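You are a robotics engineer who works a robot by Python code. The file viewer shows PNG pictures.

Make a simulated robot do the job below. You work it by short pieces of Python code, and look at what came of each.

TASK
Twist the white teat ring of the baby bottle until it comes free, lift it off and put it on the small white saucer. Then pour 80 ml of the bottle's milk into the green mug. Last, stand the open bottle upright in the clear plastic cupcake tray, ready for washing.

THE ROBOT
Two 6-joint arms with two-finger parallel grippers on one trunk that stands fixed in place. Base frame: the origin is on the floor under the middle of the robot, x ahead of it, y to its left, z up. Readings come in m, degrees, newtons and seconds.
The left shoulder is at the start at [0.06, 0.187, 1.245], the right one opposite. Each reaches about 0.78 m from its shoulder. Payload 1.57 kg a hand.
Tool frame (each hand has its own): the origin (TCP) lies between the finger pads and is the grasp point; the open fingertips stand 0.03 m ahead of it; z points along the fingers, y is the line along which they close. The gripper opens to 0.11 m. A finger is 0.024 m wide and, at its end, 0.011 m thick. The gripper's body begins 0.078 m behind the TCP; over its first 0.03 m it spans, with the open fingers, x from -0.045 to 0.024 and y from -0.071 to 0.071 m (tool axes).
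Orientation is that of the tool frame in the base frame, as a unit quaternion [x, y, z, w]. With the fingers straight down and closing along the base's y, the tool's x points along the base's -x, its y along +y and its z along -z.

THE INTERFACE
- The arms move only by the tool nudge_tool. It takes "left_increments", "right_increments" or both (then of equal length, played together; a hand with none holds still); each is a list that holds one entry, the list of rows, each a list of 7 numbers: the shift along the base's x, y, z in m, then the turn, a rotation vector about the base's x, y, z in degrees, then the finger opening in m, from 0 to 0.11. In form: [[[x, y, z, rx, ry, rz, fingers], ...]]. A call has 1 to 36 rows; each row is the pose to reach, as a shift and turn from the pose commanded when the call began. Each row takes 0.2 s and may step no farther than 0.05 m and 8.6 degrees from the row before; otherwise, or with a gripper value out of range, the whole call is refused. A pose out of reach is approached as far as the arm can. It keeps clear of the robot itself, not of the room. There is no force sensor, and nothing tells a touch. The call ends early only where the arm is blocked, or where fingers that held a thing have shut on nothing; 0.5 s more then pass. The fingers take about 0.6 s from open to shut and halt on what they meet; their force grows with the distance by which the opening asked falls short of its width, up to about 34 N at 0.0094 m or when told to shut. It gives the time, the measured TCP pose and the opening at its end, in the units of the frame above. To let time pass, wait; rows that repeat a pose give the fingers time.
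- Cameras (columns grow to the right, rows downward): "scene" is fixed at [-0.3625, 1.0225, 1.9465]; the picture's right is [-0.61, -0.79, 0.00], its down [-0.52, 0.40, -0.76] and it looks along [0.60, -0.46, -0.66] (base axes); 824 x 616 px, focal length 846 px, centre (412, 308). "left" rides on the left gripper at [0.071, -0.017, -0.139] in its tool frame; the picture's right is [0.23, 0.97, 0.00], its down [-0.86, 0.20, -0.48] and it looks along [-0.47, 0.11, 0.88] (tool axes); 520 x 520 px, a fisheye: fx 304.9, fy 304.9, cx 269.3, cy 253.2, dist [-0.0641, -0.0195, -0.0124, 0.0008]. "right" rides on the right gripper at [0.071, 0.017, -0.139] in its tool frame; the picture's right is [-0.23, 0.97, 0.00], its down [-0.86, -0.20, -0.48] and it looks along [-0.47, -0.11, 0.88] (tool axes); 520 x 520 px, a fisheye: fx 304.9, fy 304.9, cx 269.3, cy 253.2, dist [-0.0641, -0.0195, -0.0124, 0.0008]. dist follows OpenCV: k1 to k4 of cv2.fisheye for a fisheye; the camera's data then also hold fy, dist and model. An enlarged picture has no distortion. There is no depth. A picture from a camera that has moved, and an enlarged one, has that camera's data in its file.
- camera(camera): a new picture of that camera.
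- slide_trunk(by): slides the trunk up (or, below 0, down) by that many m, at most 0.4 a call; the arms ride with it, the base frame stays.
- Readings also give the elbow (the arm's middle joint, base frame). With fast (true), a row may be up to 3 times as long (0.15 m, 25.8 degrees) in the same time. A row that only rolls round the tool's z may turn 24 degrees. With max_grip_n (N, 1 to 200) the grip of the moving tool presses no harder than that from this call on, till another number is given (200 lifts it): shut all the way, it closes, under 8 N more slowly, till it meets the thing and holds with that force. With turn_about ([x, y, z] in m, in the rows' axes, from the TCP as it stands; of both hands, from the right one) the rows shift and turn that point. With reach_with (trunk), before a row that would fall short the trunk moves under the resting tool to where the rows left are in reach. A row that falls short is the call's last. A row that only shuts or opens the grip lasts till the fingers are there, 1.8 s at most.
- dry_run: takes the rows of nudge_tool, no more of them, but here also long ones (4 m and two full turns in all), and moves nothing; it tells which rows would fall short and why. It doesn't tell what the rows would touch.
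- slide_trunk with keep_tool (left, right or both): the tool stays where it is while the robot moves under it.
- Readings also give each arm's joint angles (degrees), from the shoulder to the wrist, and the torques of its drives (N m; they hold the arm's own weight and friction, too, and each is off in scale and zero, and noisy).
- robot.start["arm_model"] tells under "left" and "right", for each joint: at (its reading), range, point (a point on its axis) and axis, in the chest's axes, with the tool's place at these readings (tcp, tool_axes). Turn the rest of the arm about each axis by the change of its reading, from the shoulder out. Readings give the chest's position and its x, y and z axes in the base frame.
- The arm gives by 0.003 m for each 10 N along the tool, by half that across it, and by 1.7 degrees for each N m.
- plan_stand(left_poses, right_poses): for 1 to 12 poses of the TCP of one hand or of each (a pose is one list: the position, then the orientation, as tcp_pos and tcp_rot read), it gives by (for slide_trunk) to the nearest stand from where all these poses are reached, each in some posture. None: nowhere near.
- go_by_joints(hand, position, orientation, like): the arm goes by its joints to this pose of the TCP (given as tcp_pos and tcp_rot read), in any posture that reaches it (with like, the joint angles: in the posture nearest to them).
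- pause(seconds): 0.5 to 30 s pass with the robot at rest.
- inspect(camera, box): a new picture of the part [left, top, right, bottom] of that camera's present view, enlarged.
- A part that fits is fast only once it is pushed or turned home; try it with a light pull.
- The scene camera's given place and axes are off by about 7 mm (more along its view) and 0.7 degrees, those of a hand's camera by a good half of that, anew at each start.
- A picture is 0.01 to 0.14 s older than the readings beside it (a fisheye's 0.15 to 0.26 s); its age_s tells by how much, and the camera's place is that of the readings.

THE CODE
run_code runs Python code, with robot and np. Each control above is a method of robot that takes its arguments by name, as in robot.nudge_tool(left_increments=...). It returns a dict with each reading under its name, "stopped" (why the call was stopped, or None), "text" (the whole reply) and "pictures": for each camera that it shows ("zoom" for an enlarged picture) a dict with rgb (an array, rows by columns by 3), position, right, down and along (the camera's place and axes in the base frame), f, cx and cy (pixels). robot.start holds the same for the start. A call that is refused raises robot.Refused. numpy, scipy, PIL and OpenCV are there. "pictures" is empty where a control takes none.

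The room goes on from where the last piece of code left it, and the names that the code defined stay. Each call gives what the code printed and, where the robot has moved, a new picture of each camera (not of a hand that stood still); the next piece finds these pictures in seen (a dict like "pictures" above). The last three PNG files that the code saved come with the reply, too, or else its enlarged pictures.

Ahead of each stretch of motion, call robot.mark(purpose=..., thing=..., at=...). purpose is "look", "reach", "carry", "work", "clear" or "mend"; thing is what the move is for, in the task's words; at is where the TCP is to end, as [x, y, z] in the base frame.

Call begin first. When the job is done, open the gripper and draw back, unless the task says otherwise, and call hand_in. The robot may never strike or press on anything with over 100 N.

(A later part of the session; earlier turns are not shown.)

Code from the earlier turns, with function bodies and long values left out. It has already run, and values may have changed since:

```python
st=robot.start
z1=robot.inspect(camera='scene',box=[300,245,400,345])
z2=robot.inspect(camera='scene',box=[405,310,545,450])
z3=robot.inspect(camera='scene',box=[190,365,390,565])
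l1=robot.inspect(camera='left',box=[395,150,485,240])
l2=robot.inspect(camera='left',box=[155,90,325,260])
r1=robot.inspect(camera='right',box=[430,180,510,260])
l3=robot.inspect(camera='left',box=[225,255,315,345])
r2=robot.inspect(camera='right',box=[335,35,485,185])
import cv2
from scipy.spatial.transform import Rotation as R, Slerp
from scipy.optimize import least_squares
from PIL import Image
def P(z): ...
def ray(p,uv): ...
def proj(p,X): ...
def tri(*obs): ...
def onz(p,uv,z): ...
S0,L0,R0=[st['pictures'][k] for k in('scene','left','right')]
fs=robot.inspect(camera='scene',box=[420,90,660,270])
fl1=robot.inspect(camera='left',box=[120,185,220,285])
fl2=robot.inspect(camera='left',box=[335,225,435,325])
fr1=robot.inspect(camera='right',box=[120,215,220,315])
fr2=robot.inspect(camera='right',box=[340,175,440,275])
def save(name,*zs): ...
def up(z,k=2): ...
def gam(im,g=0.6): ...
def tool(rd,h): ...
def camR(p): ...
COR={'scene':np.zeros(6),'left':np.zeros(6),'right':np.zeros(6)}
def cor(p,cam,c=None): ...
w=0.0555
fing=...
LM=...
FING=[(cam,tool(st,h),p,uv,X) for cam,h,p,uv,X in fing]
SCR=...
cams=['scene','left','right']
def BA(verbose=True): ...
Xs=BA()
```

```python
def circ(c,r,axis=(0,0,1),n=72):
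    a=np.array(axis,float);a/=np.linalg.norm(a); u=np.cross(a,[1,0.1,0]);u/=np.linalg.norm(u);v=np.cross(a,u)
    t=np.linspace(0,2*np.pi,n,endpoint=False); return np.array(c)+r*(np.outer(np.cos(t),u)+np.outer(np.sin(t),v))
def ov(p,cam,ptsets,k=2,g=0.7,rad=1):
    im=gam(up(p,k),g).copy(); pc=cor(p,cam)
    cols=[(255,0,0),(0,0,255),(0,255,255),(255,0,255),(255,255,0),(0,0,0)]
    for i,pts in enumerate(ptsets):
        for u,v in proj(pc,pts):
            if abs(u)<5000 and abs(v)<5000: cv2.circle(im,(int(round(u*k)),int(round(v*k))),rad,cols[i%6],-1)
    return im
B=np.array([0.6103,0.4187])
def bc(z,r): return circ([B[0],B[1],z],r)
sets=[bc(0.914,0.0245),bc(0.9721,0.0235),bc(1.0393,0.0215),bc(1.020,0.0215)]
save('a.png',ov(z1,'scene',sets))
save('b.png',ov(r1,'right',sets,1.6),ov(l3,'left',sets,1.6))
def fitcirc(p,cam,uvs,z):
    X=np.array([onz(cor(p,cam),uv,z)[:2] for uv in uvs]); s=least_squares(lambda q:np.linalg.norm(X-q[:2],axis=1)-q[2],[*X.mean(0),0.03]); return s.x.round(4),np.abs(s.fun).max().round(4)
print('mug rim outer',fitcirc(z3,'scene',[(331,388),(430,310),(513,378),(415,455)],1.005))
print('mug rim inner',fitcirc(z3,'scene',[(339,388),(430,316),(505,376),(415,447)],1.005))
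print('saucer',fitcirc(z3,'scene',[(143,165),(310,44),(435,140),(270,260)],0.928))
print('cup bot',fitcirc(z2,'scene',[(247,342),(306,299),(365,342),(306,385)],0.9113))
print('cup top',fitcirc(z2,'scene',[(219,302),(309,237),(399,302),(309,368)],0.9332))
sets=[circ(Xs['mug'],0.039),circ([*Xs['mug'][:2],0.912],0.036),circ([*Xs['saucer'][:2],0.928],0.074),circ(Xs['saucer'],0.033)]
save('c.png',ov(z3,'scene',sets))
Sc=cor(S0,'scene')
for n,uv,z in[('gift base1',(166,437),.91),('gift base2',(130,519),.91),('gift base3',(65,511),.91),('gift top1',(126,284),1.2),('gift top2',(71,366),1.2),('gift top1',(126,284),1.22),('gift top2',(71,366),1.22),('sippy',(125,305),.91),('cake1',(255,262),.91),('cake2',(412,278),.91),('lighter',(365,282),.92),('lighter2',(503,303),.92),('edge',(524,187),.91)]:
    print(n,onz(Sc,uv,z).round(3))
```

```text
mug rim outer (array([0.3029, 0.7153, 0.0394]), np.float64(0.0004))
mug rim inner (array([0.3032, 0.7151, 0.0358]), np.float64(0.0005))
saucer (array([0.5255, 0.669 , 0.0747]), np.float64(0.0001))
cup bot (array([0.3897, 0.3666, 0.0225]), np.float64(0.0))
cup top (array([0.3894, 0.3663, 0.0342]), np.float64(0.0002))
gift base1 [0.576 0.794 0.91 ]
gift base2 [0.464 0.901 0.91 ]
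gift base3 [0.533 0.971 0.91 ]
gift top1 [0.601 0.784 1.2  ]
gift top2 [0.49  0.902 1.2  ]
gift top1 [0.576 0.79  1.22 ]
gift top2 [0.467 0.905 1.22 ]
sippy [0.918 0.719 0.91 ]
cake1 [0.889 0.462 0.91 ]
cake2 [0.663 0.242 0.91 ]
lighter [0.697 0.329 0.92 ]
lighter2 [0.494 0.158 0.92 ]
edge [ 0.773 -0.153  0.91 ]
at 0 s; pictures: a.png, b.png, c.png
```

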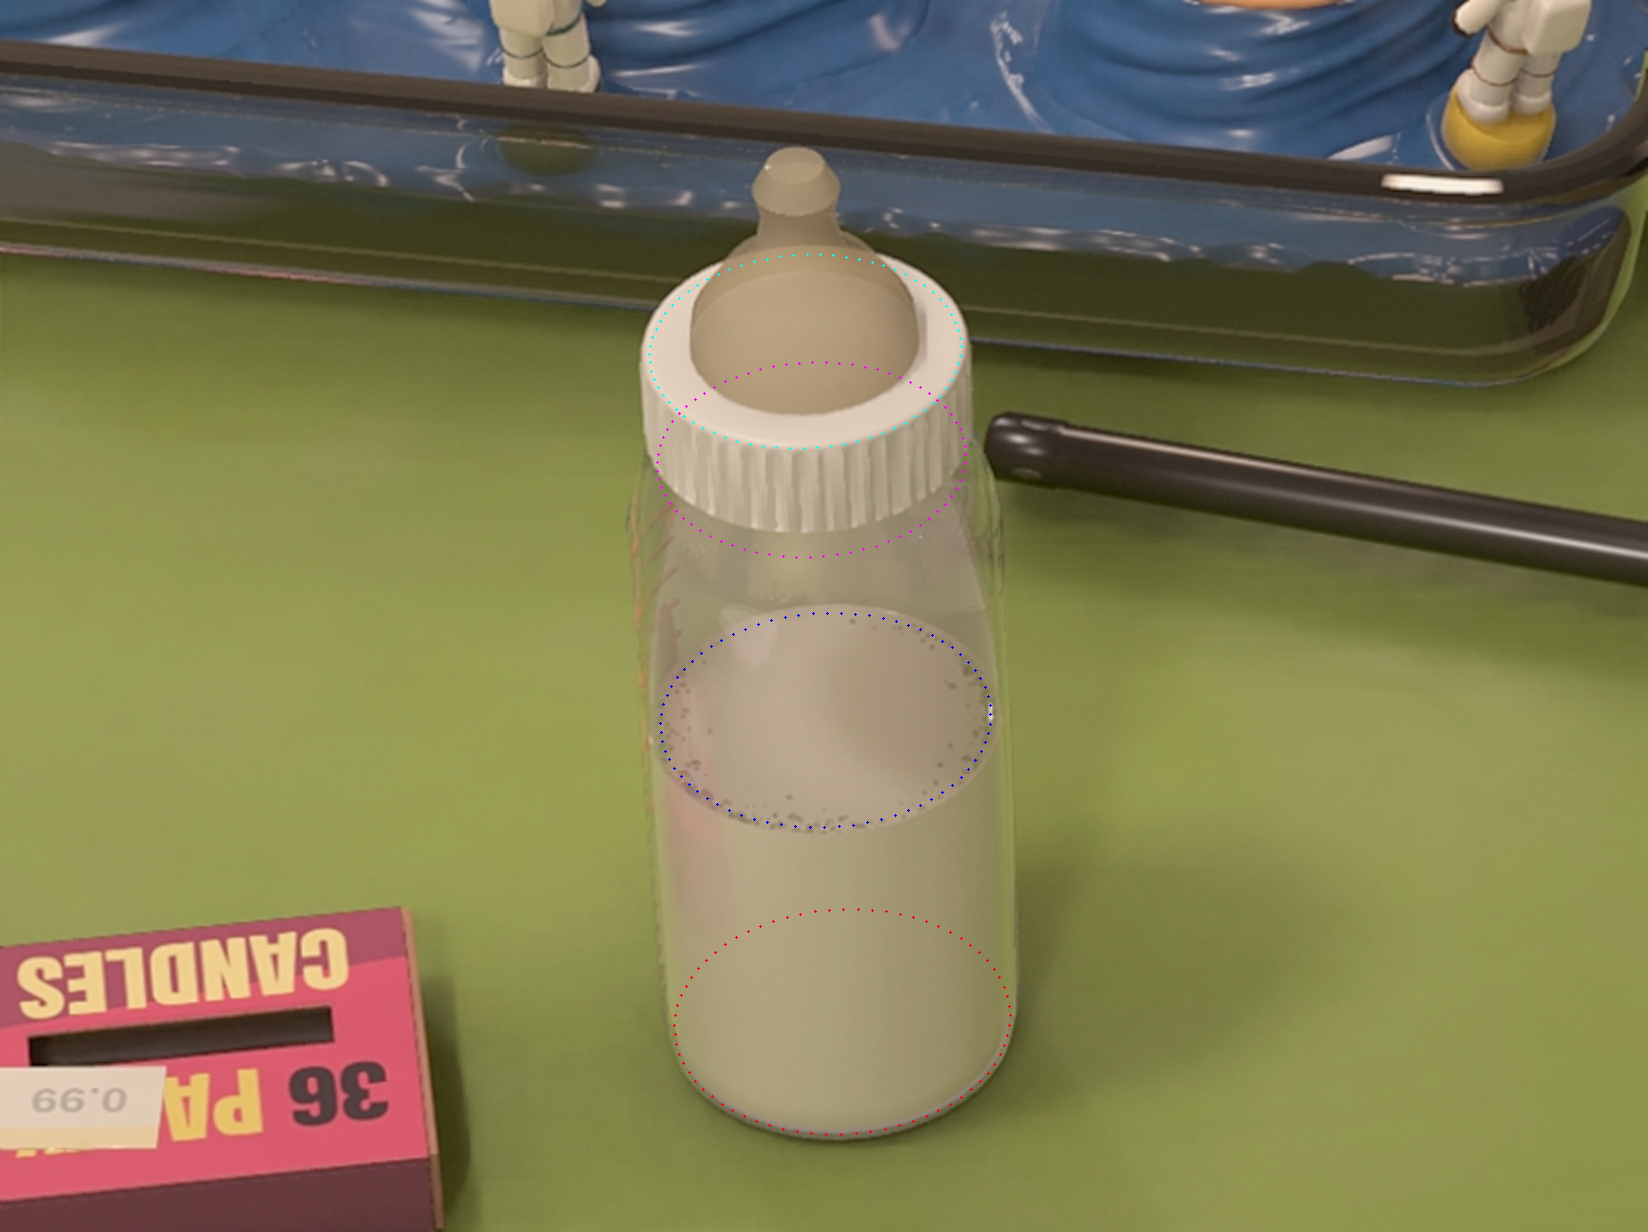

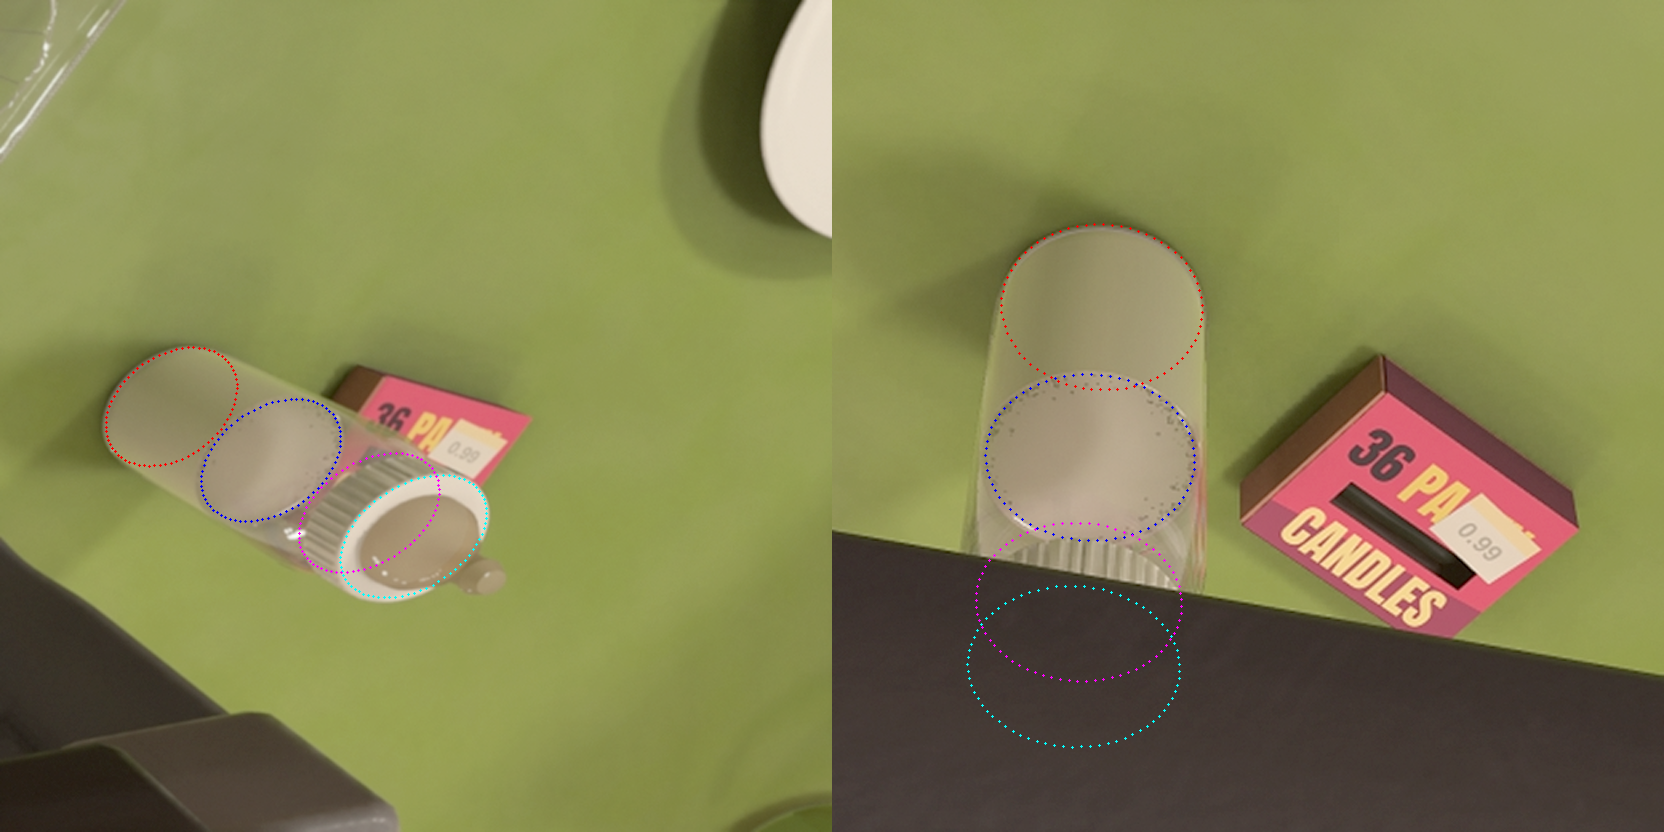

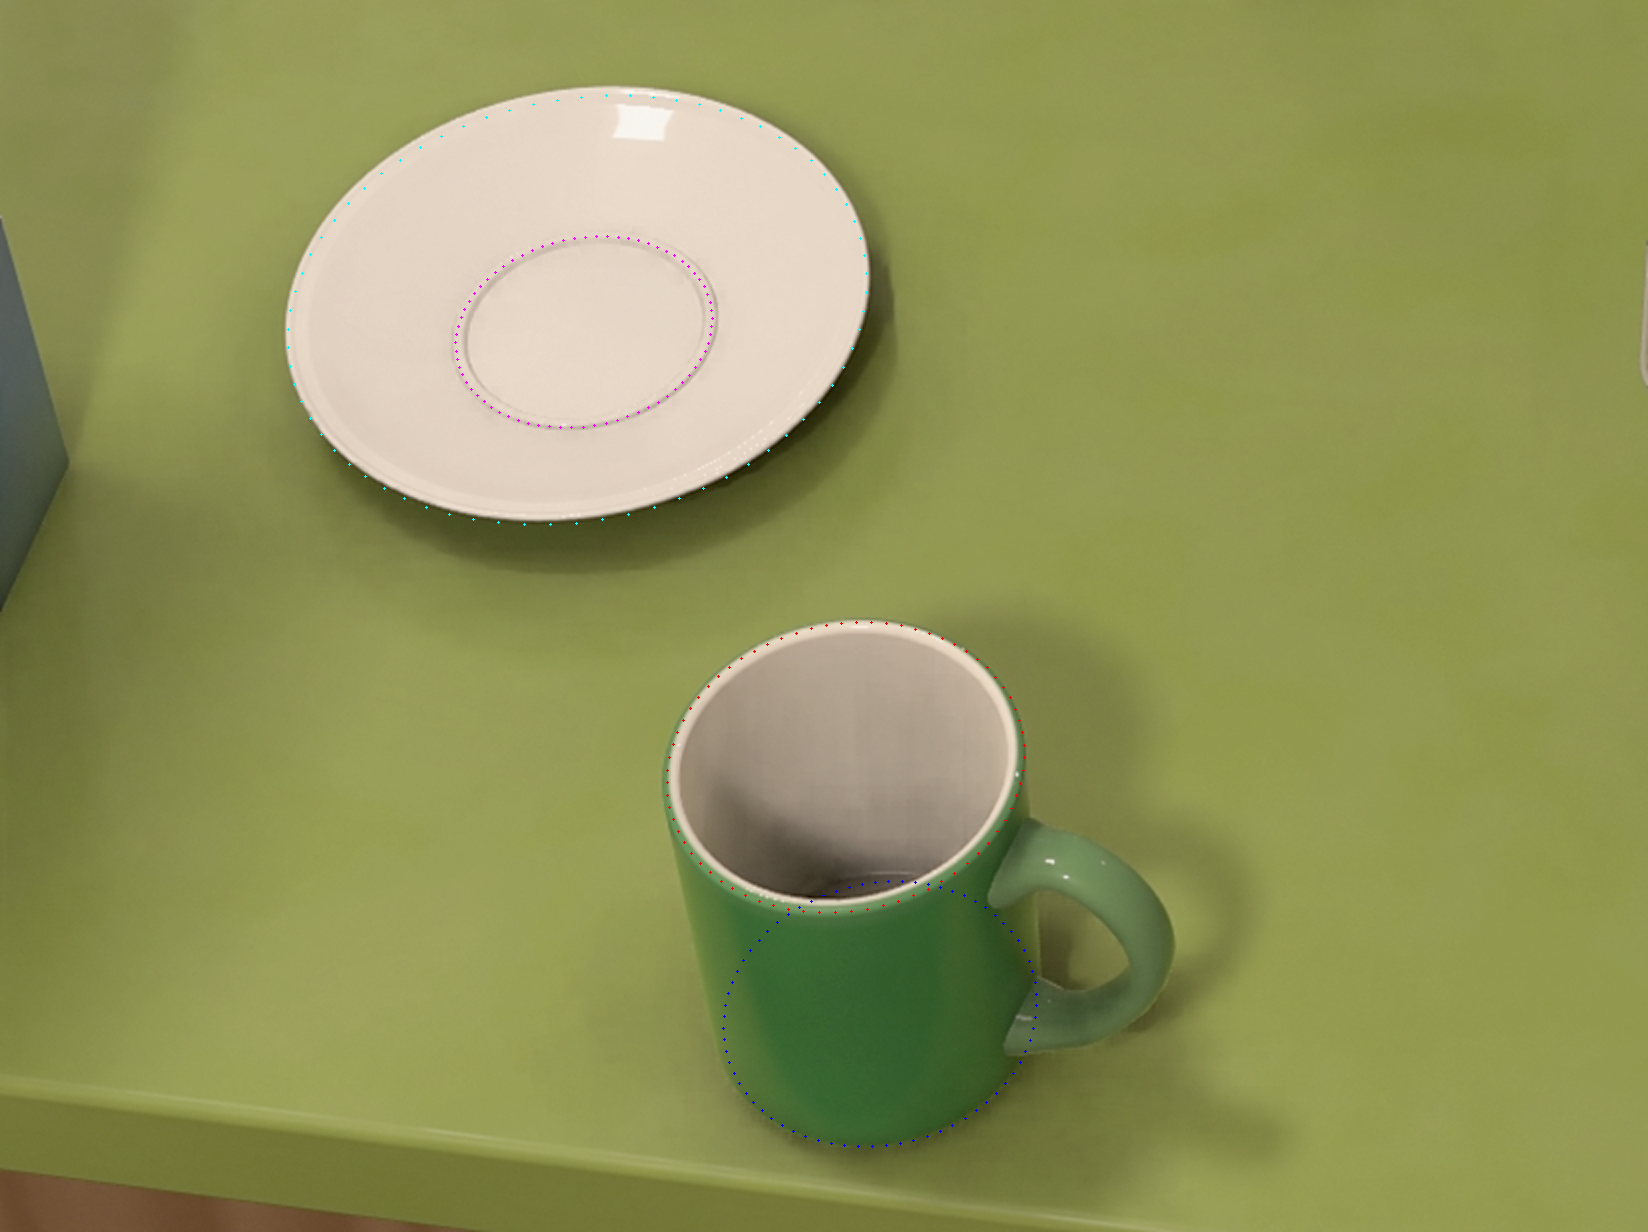

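```python
AM=st['arm_model']; JI=[0,1,3,4,5,6]
CH0=np.array(st['chest position'])
CHR=np.array(st['chest axes']).T
def fk(h,q,ch=None,full=False):
    m=AM[h]; ch=CH0 if ch is None else ch
    Rm=np.eye(3); t=np.zeros(3); pts=[]
    for k,j in enumerate(JI):
        a=np.array(m['axis'][j]); a=a/np.linalg.norm(a); p=np.array(m['point'][j])
        pts.append(CHR@(Rm@p+t)+ch)
        th=np.radians(q[k]-m['at'][j]); K=np.array([[0,-a[2],a[1]],[a[2],0,-a[0]],[-a[1],a[0],0]])
        Rj=np.eye(3)+np.sin(th)*K+(1-np.cos(th))*K@K
        t=t+Rm@(p-Rj@p); Rm=Rm@Rj
    pos=CHR@(Rm@np.array(m['tcp'])+t)+ch; Rt=CHR@Rm@np.array(m['tool_axes']).T
    return (pos,Rt,np.array(pts)) if full else (pos,Rt)
LIM=np.array([AM['left']['range'][j] for j in JI])
def ik(h,pos,rot,q0,ch=None):
    Rt=rot.as_matrix()
    def f(q):
        p,Rm=fk(h,q,ch); return np.concatenate([(p-pos)*1000,R.from_matrix(Rm@Rt.T).as_rotvec()*200,(q-q0)*1e-3])
    s=least_squares(f,np.array(q0,float),method='lm'); return s.x,np.linalg.norm(s.fun[:6])
def marg(q): return float(np.min(np.minimum(q-LIM[:,0],LIM[:,1]-q)))
def allik(h,pos,rot,ch=None):
    out=[]
    for q5,q6,q7 in[(0,60,0),(0,-30,0),(100,60,80),(-100,60,-80),(100,-40,80),(-100,-40,-80),(0,60,150),(0,60,-150)]:
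        q,e=ik(h,pos,rot,np.array([30 if h=='left' else -30,50,80,q5,q6,q7],float),ch)
        q=(q+180)%360-180
        if e<0.5 and marg(q)>0 and not any(np.abs(q-o).max()<1 for o in out): out.append(q)
    return [o.round(0) for o in out]
def Q(rd,h): return np.array(rd[h+'_joint angles'])[JI]
def ori(az,pitch,roll=0):
    # fingers point to azimuth az, 'pitch' below horizontal; roll 0 = camera under/towards the robot, 180 = camera on top
    base=R.from_matrix(np.array([[0,0,1],[0,1,0],[-1,0,0]],float))
    return R.from_euler('z',az,degrees=True)*R.from_euler('y',pitch,degrees=True)*base*R.from_euler('z',roll,degrees=True)
print(ori(0,90).as_quat(), fk('left',Q(st,'left'))[0], fk('right',Q(st,'right'))[0])
for pit in(70,65,60,55):
    o=ori(23,pit); print('pick',pit,allik('left',np.array([*B,1.0325])-o.apply([0,0,0.018]),o))
for pit in(60,58,55,50):
    o=ori(46,pit); print('saucer',pit,allik('left',np.array([.524,.670,.924])-o.apply([0,0,0.026]),o))
for H in[(0.45,0.25,1.06),(0.48,0.33,1.04),(0.5,0.40,0.97)]:
  print('H',H)
  for az in(30,45,60,75,90):
    for pit in (10,25):
        print('R',az,pit,allik('right',np.array(H),ori(az,pit,180)))
  for az in(-90,-60,-30,0,30):
    for pit in (10,25):
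        print('L',az,pit,allik('left',np.array(H)+[0,0,0.03],ori(az,pit,180)))
```

```text
[0.00000000e+00 1.00000000e+00 0.00000000e+00 1.11022302e-16] [0.30732644 0.38854764 1.31328134] [0.40257664 0.04980122 1.32832873]
pick 70 [array([23., 61., 54., -0., 45.,  0.])]
pick 65 [array([23., 56., 66., -0., 33.,  1.])]
pick 60 [array([23., 53., 75., -0., 21.,  1.])]
pick 55 [array([23., 51., 83., -1., 11.,  1.])]
saucer 60 [array([46., 93., 14.,  0., 43., -0.])]
saucer 58 [array([46., 85., 32.,  0., 31., -0.])]
saucer 55 [array([46., 81., 43.,  0., 21., -0.])]
saucer 50 [array([46., 78., 54.,  0.,  8., -0.])]
H (0.45, 0.25, 1.06)
R 30 10 [array([ -60.,   65.,  101., -148.,   68.,   -8.])]
R 30 25 [array([ -59.,   55.,  102., -143.,   46.,  -15.]), array([-59.,  55., 102.,  37., -46., 165.])]
R 45 10 []
R 45 25 []
R 60 10 [array([-40.,  64., 105., 159.,  69.,   4.])]
R 60 25 [array([-41.,  54., 105., 156.,  45.,   9.]), array([ -41.,   54.,  105.,  -24.,  -45., -171.])]
R 75 10 [array([-32.,  66.,  95., 133.,  67.,  14.])]
R 75 25 [array([-34.,  57.,  96., 125.,  47.,  24.]), array([ -34.,   57.,   96.,  -55.,  -47., -156.])]
R 90 10 [array([-27.,  72.,  78., 109.,  68.,  29.])]
R 90 25 [array([-29.,  63.,  80.,  97.,  53.,  41.]), array([ -29.,   63.,   80.,  -83.,  -53., -139.])]
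L -90 10 [array([ 38.,  77.,  56.,  55., 109.,  38.])]
L -90 25 [array([36., 65., 67., 48., 96., 37.])]
L -60 10 [array([ 45.,  60., 100.,  73.,  86.,  19.])]
L -60 25 [array([ 42.,  49., 105.,  68.,  73.,  26.])]
L -30 10 [array([ 45.,  54., 132., 106.,  82.,  -6.])]
L -30 25 [array([ 41.,  40., 135., 107.,  64.,   5.])]
L 0 10 []
L 0 25 []
L 30 10 [array([ -18.,   56.,  146., -133.,   95.,   16.])]
L 30 25 []
H (0.48, 0.33, 1.04)
R 30 10 [array([-62.,  77.,  70.,  40., -53., 159.]), array([ -62.,   77.,   70., -140.,   53.,  -21.])]
R 30 25 [array([-61.,  70.,  70.,  55., -34., 144.]), array([ -61.,   70.,   70., -125.,   34.,  -36.])]
R 45 10 []
R 45 25 [array([-54.,  66.,  78.,  16., -30., 170.])]
R 60 10 [array([-46.,  75.,  77., 162.,  53.,   8.]), array([ -46.,   75.,   77.,  -18.,  -53., -172.])]
R 60 25 [array([-46.,  67.,  77., 155.,  31.,  16.]), array([ -46.,   67.,   77.,  -25.,  -31., -164.])]
R 75 10 [array([-39.,  79.,  66., 133.,  53.,  25.]), array([ -39.,   79.,   66.,  -47.,  -53., -155.])]
R 75 25 [array([-40.,  71.,  67., 117.,  36.,  41.]), array([ -40.,   71.,   67.,  -63.,  -36., -139.])]
R 90 10 [array([-33.,  90.,  38., 104.,  58.,  51.])]
R 90 25 [array([-35.,  81.,  43.,  86.,  48.,  66.]), array([ -35.,   81.,   43.,  -94.,  -48., -114.])]
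L -90 10 []
L -90 25 []
L -60 10 [array([49., 74., 70., 69., 93., 34.])]
L -60 25 [array([47., 63., 78., 61., 81., 38.])]
L -30 10 [array([ 51.,  61., 110.,  98.,  79.,   9.])]
L -30 25 [array([ 48.,  50., 114.,  94.,  63.,  18.])]
L 0 10 [array([ 38.,  59., 136., 143.,  92.,  -9.])]
L 0 25 [array([ 35.,  45., 138., 145.,  67.,  -2.])]
L 30 10 [array([   6.,   60.,  139., -156.,   97.,    8.])]
L 30 25 [array([   8.,   44.,  141., -159.,   70.,    2.])]
H (0.5, 0.4, 0.97)
R 30 10 []
R 30 25 []
R 45 10 []
R 45 25 []
R 60 10 []
R 60 25 []
R 75 10 []
R 75 25 []
R 90 10 []
R 90 25 []
L -90 10 []
L -90 25 []
L -60 10 []
L -60 25 [array([51., 95., 23., 58., 95., 57.])]
L -30 10 [array([55., 79., 81., 91., 79., 21.])]
L -30 25 [array([52., 68., 89., 87., 64., 26.])]
L 0 10 [array([ 47.,  73., 112., 134.,  84.,  -4.])]
L 0 25 [array([ 44.,  61., 117., 136.,  64.,   1.])]
L 30 10 []
L 30 25 []
at 0 s; pictures: none, as the robot has not moved
```

```python
from scipy.spatial import cKDTree
from scipy.interpolate import CubicSpline, PchipInterpolator
def boxpts(x,y,z,s=0.006):
    g=[np.linspace(a,b,max(2,int(abs(b-a)/s)+1)) for a,b in(x,y,z)]
    X=np.stack(np.meshgrid(*g,indexing='ij'),-1); m=np.ones(X.shape[:3],bool); m[1:-1,1:-1,1:-1]=False; return X[m]
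def cylpts(c,r,z0,z1,s=0.005): return np.vstack([circ([c[0],c[1],z],r,n=max(12,int(6.28*r/s))) for z in np.linspace(z0,z1,max(2,int((z1-z0)/s)+1))])
_sp=np.random.RandomState(0).randn(300,3); _sp/=np.linalg.norm(_sp,axis=1)[:,None]
def handpts(h,pos,rot,w,fingers=True):
    ps=[boxpts((-.024,.024),(-.056,.056),(-.125,-.078)),boxpts((-.045,-.024),(-.03,.03),(-.125,-.078)),cylpts((0,0),.038,-.28,-.125,.01),_sp*.027+[.08,-.02 if h=='left' else .02,-.155]]
    if fingers:
        for s in(1,-1): ps+=[boxpts((-.012,.012),(s*w/2,s*(w/2+.011)),(0,.03),.004),boxpts((-.012,.012),(s*w/2,s*(w/2+.016)),(-.09,0))]
    return pos+rot.apply(np.vstack(ps))
def dist(A,Bp): return float(cKDTree(Bp).query(A)[0].min())
def obox(c,az,lx,ly,z0,z1,s=0.008): return R.from_euler('z',az,degrees=True).apply(boxpts((-lx/2,lx/2),(-ly/2,ly/2),(z0,z1),s))+[c[0],c[1],0]
MUG=np.array([0.303,0.7152]); SAU=np.array([0.5239,0.6702])
print('handle',onz(cor(z3,'scene'),(587,470),0.96), tri((cor(z3,'scene'),(577,470)),(cor(l1,'left'),(185,186))))
print('tray corners',[onz(cor(z2,'scene'),uv,0.934).round(3) for uv in[(210,75),(608,90),(632,560),(180,540)]])
OB={'tray':obox((0.3658,0.3387),-40.3,0.245,0.17,0.91,0.936),'lighter':obox((0.595,0.243),40,0.27,0.04,0.91,0.935),
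'mug':np.vstack([cylpts(MUG,0.04,0.91,1.006),obox(MUG+0.058*np.array([np.cos(np.radians(-135)),np.sin(np.radians(-135))]),-135,0.04,0.016,0.925,0.995,.004)]),
'gift':obox((0.555,0.883),-44,0.165,0.11,0.91,1.25,.015),'candles':obox((0.649,0.506),-28,0.054,0.066,0.91,0.927),
'saucer':np.vstack([circ([*SAU,0.9167+(r-.033)/.042*.0135],r) for r in np.linspace(.033,.075,8)])}
def clear(h,poses):
    out={}
    for p,r,w in poses:
        A=handpts(h,p,r,w)
        for n,o in OB.items(): out[n]=min(out.get(n,9),round(dist(A,o),3))
        out['counter']=min(out.get('counter',9),round(float(A[:,2].min()-0.91),3))
    return out
def path(wps,n=None,vmax=0.04,amax=7.5,ease=0.25,smooth=0.12):
    # wps: list of (pos,rot,width); corners are rounded; returns poses after the first
    d=[max(np.linalg.norm(b[0]-a[0])/vmax,np.degrees((b[1]*a[1].inv()).magnitude())/amax,1e-3)*(b[3] if len(b)>3 else 1) for a,b in zip(wps[:-1],wps[1:])]
    T=np.concatenate([[0],np.cumsum(d)]); tot=T[-1]; T=T/tot
    if n is None: n=int(np.ceil(tot/(1-ease)))
    u=np.linspace(0,1,2001); v=np.minimum(1,np.minimum(u,1-u)/max(ease,1e-6)); s=np.cumsum(v); s=(s-s[0])/(s[-1]-s[0])
    sl=Slerp(T,R.concatenate([w[1] for w in wps])); Pp=np.array([w[0] for w in wps]); out=[]
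    for i in range(1,n+1):
        t=float(np.interp(i/n,u,s)); hw=min(smooth,t,1-t); ts=np.clip(np.linspace(t-hw,t+hw,15),0,1)
        out.append((np.array([np.interp(ts,T,Pp[:,k]).mean() for k in range(3)]),sl(ts).mean(),float(np.interp(t,T,[w[2] for w in wps]))))
    return out
def follow(h,poses,q0,ch=None,show=True):
    q=np.array(q0,float); qs=[q]; es=[]
    for p,r,w in poses:
        q,e=ik(h,p,r,q,ch); qs.append(q); es.append(e)
    qs=np.array(qs)
    if show: print(h,'n',len(poses),'end',qs[-1].round(0),'margin',round(min(marg(q) for q in qs[1:]),1),'maxstep',np.abs(np.diff(qs,axis=0)).max(0).round(0),'min|q6|',np.abs(qs[:,4]).min().round(0),'minq4',qs[:,2].min().round(0),'err',round(max(es),2))
    return qs[-1]
def at(pt,o,ahead,w): return (np.array(pt,float)-o.apply([0,0,ahead]),o,w)
CMD={h:(tool(st,h)[0],R.from_quat([0,1,0,0]),0.11) for h in('left','right')}
SP=np.array([0.552,0.303])
oP=ori(55,64,180); oR=ori(68,22,180)
La=path([CMD['left'],at([*B,1.0325],oP,0.023+0.075,0.075)])
q=follow('left',La,Q(st,'left'))
Lb=path([La[-1],at([*B,1.0325],oP,0.023,0.075)],vmax=0.02); q=follow('left',Lb,q)
oS=ori(35,64,180)
Lc=path([Lb[-1],at([*B,1.07],oP,0.023,0.045),at([*SP,1.07],oS,0.023,0.045),at([*SP,1.0325],oS,0.023,0.045)],vmax=0.025); q=follow('left',Lc,q)
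oV=ori(26,90,180)
Ld=path([Lc[-1],at([*SP,1.0325],oV,0.023,0.06)]); q=follow('left',Ld,q)
Le=[(Ld[-1][0],R.from_euler('z',a,degrees=True)*oV,0.06) for a in np.linspace(0,330,16)]; q=follow('left',Le,q)
oT=ori(-15,50,180)
Lf=path([Le[-1],at([*SP,1.037],oT,0.024,0.06)]); q=follow('left',Lf,q)
oU=ori(20,50,180)
Lg=path([Lf[-1],at([*SP,1.08],oT,0.024,0.045),at([*SAU,1.0],oU,0.024,0.045),at([*SAU,0.924],oU,0.024,0.045)]); q=follow('left',Lg,q); print(clear('left',Lg[-2:]))
oG=ori(-30,20,180)
Lh=path([Lg[-1],at([*SAU,0.924],oU,0.1,0.07),at([*SP,0.975],oG,0.1,0.085),at([*SP,0.975],oG,0.0,0.085)]); q=follow('left',Lh,q); print(clear('left',Lh[3:]))
Ra=path([CMD['right'],at([*SP,0.965],oR,0.11,0.085)]); qr=follow('right',Ra,Q(st,'right')); print(clear('right',Ra))
Rb=path([Ra[-1],at([*SP,0.965],oR,0.008,0.085)],n=len(Ld)); qr=follow('right',Rb,qr); print(clear('right',Rb))
for nm,Ls,Rs in[('c',Lc,[Ra[-1]]*99),('d',Ld,Rb),('e',Le,[Rb[-1]]*99),('f',Lf,[Rb[-1]]*99)]:
    print(nm,[round(dist(handpts('left',*a),handpts('right',*b)),3) for a,b in zip(Ls,Rs)])
for c in('cb0','cb1','cb2'):
    for az in(-40,-25,-10): print(c,az,allik('left',Xs[c]+[0,0,0.067],ori(az,20,180)))
```

```text
handle [0.24838901 0.66716437 0.96      ] (array([0.2451, 0.6738, 0.9691]), [0.0003, 0.0003])
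tray corners [array([0.511, 0.319, 0.934]), array([0.409, 0.196, 0.934]), array([0.223, 0.355, 0.934]), array([0.325, 0.477, 0.934])]
left n 23 end [  13.   48.   66.  -23.   48. -125.] margin 24.9 maxstep [2. 3. 2. 2. 3. 6.] min|q6| 48.0 minq4 66.0 err 0.0
left n 5 end [  16.   60.   58.  -24.   44. -126.] margin 45.8 maxstep [1. 3. 3. 0. 1. 0.] min|q6| 44.0 minq4 58.0 err 0.0
left n 11 end [   7.   40.   99.  -35.   21. -121.] margin 43.1 maxstep [2. 5. 9. 3. 5. 3.] min|q6| 21.0 minq4 57.0 err 0.0
left n 5 end [  13.   58.   55.   -0.   67. -167.] margin 4.9 maxstep [ 2.  6. 14. 14. 14. 17.] min|q6| 21.0 minq4 55.0 err 0.0
left n 16 end [ 13.  58.  55.  -0.  67. 163.] margin 4.9 maxstep [ 0.  0.  0.  0.  0. 22.] min|q6| 67.0 minq4 54.0 err 0.0
left n 8 end [ 26.  40. 110.  95.  25.  51.] margin 10.3 maxstep [ 3.  5. 11. 30. 12. 33.] min|q6| 21.0 minq4 55.0 err 0.0
left n 17 end [ 54.  87.  34.  43.  32. 114.] margin 31.7 maxstep [ 4.  6. 10.  7.  2.  9.] min|q6| 25.0 minq4 34.0 err 0.0
{'tray': 0.16, 'lighter': 0.326, 'mug': 0.062, 'gift': 0.095, 'candles': 0.133, 'saucer': 0.001, 'counter': 0.002}
left n 17 end [ 38.  73.  94. 107.  66.  13.] margin 35.3 maxstep [ 4.  6. 11. 12.  6. 16.] min|q6| 27.0 minq4 34.0 err 0.0
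{'tray': 0.023, 'lighter': 0.022, 'mug': 0.062, 'gift': 0.13, 'candles': 0.12, 'saucer': 0.027, 'counter': 0.043}
right n 23 end [-27.  70.  86. 128.  51.  21.] margin 7.9 maxstep [ 2.  4.  4. 11.  6.  5.] min|q6| 47.0 minq4 38.0 err 0.0
{'tray': 0.051, 'lighter': 0.049, 'mug': 0.449, 'gift': 0.537, 'candles': 0.27, 'saucer': 0.348, 'counter': 0.074}
right n 5 end [-34.  90.  44. 117.  36.  43.] margin 35.9 maxstep [ 2.  6. 13.  5.  5.  8.] min|q6| 36.0 minq4 44.0 err 0.0
{'tray': 0.012, 'lighter': 0.017, 'mug': 0.384, 'gift': 0.445, 'candles': 0.169, 'saucer': 0.252, 'counter': 0.036}
c [0.151, 0.161, 0.166, 0.161, 0.138, 0.114, 0.092, 0.073, 0.059, 0.052, 0.051]
d [0.043, 0.035, 0.035, 0.036, 0.035]
e [0.035, 0.036, 0.039, 0.035, 0.033, 0.029, 0.03, 0.029, 0.033, 0.035, 0.039, 0.036, 0.035, 0.029, 0.03, 0.029]
f [0.029, 0.029, 0.029, 0.029, 0.03, 0.03, 0.03, 0.03]
cb0 -40 [array([ 53.,  71., 101.,  84.,  71.,   8.])]
cb0 -25 [array([ 52.,  69., 116., 105.,  71.,  -5.])]
cb0 -10 [array([ 47.,  70., 128., 127.,  80., -15.])]
cb1 -40 [array([65., 72., 98., 72., 73., 11.])]
cb1 -25 [array([ 66.,  69., 113.,  90.,  70.,  -3.])]
cb1 -10 [array([ 64.,  70., 126., 111.,  75., -16.])]
cb2 -40 [array([75., 74., 90., 61., 78., 15.])]
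cb2 -25 [array([ 78.,  70., 106.,  75.,  71.,   4.])]
cb2 -10 [array([ 80.,  69., 120.,  94.,  70., -10.])]
at 0 s; pictures: none, as the robot has not moved
```

```python
def rows(h,poses):
    p0,r0,_=CMD[h][:3]; out=[]; prev=np.zeros(3)
    for p,r,w in poses:
        rv=(r*r0.inv()).as_rotvec(); a=np.linalg.norm(rv)
        if a>1e-9: rv=min([rv,rv/a*(a-2*np.pi)],key=lambda v:np.linalg.norm(v-prev))
        prev=rv; out.append([*map(float,p-p0),*map(float,np.degrees(rv)),float(np.clip(w,0,0.11))])
    return [out]
LOG=[]
def go(L=None,Rr=None,dry=False,**kw):
    global last
    a={}
    if L is not None: a['left_increments']=rows('left',L)
    if Rr is not None: a['right_increments']=rows('right',Rr)
    if dry:
        d=robot.dry_run(**a); print(d['text']); return d
    last=robot.nudge_tool(**a,**kw); LOG.append(last)
    print('t',last['time'],'stopped',last['stopped'],'chest',last['chest position'])
    for h,ps in(('left',L),('right',Rr)):
        if ps is None: continue
        CMD[h]=ps[-1]; t,r=tool(last,h)
        print(h,t,'err mm',((t-ps[-1][0])*1000).round(1),'deg',np.degrees((r*ps[-1][1].inv()).as_rotvec()).round(2),'w',last[h+'_width'],'q',Q(last,h),'tq',np.array(last[h+'_joint torques'])[JI])
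    if last['stopped']: print(last['text'])
    return last
d=go(La,Ra,dry=True); print(d.keys())
```

```text
every row is in reach
dict_keys(['stopped', 'text', 'every row is in reach', 'pictures'])
at 0 s; pictures: scene
```

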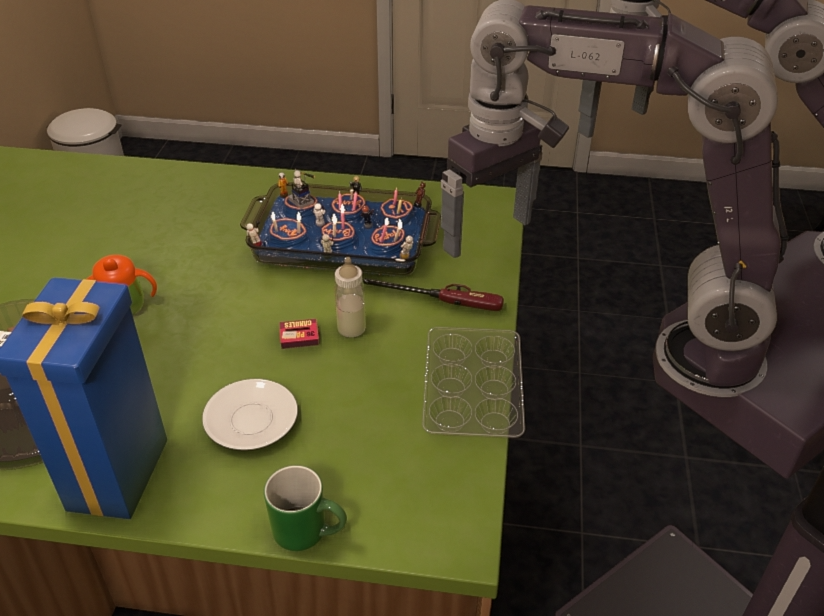

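```python
print(min(dist(handpts('left',*a),handpts('right',*b)) for a,b in zip(La,Ra)), onz(Sc,(438,228),0.96))
robot.mark(purpose='reach',thing='white teat ring of the baby bottle',at=[float(x) for x in La[-1][0]])
m1=go(La,Ra)
print(m1['pictures'].keys())
```

```text
0.1696159656090409 [0.70959508 0.14306734 0.96      ]
t 5.9 stopped None chest [0.0025, 0.001, 1.2451]
left [0.5864 0.3825 1.1217] err mm [ 0.7 -1.   1.1] deg [-0.1   0.04 -0.14] w 0.0749 q [  13.    47.    67.3  -23.1   48.1 -125.2] tq [-1.330e+00 -1.402e+01 -5.400e+00 -2.500e-01 -3.600e-01 -1.000e-02]
right [0.5127 0.2074 1.0072] err mm [-1.1 -1.   1. ] deg [-0.03 -0.29 -0.04] w 0.0851 q [-26.7  69.2  87.  128.5  51.5  19.6] tq [  0.57 -15.11  -3.49   0.21   1.33  -0.02]
dict_keys([])
at 6 s; pictures: scene, right, left
```

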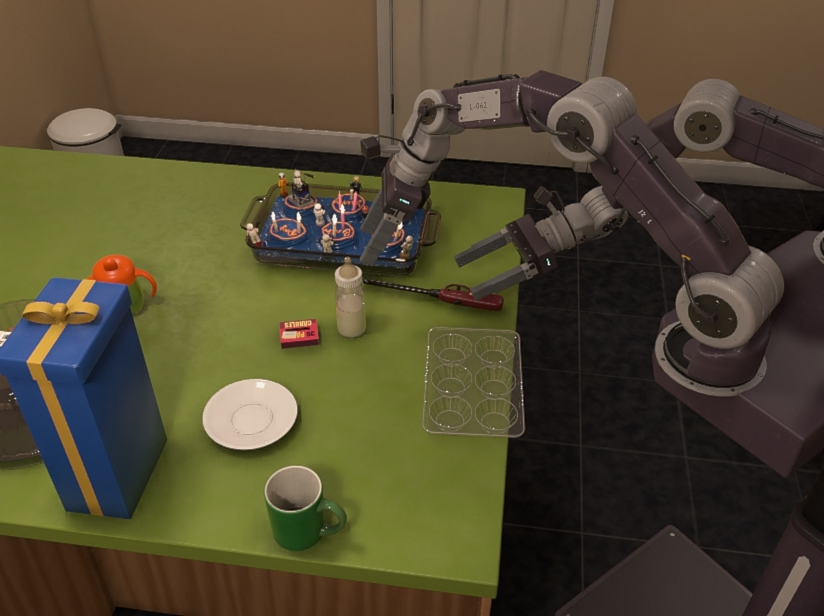

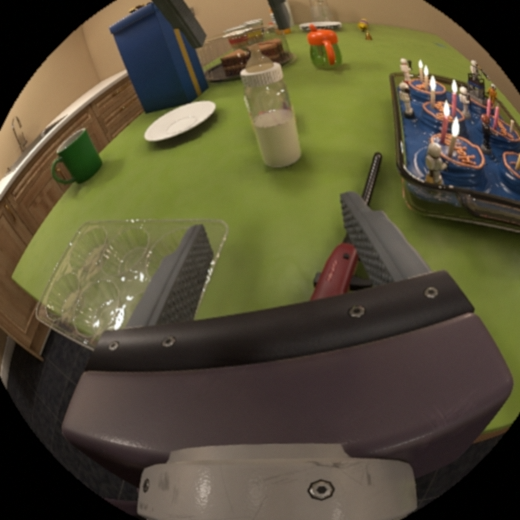

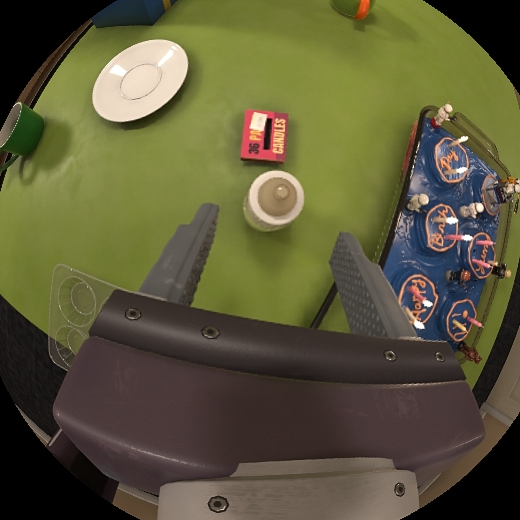

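```python
P1=dict(seen)
l5=robot.inspect(camera='left',box=[205,100,345,240])
r5=robot.inspect(camera='right',box=[210,45,335,175])
l6=robot.inspect(camera='left',box=[90,35,195,128])
sets=[bc(0.914,0.0245),bc(0.9721,0.024),bc(1.0395,0.0222),bc(1.025,0.0225),bc(1.009,0.0255),[Xs['box1'],Xs['box2'],Xs['box3'],Xs['teat']]]
save('a.png',ov(l5,'left',sets,2))
save('b.png',ov(r5,'right',sets,2.5))
save('c.png',ov(l6,'left',[circ([*SAU,0.930],0.0747),circ(Xs['saucer'],0.033)],2))
def camoff(rd,pics):
    for h in('left','right'):
        if h in pics:
            t,r=tool(rd,h); p=P(pics[h]); print(h,r.inv().apply(p['position']-t).round(4),np.degrees(R.from_matrix(r.as_matrix().T@camR(p)).as_rotvec()).round(2),'vs cmd',CMD[h][1].inv().apply(p['position']-CMD[h][0]).round(4))
camoff(m1,P1); camoff(st,st['pictures'])
```

```text
left [ 0.0713 -0.0157 -0.1405] [-24.12 -19.1   75.18] vs cmd [ 0.0717 -0.0146 -0.1415]
right [ 0.0724  0.0178 -0.1388] [-20.31 -25.79 100.67] vs cmd [ 0.0727  0.0166 -0.1406]
left [ 0.0699 -0.0153 -0.1378] [-24.16 -19.15  75.32] vs cmd [-0.0423 -0.2791 -0.3879]
right [ 0.0704  0.0184 -0.139 ] [-20.23 -25.59 100.77] vs cmd [ 0.3529 -0.1164 -0.3558]
at 6 s; pictures: a.png, b.png, c.png
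```

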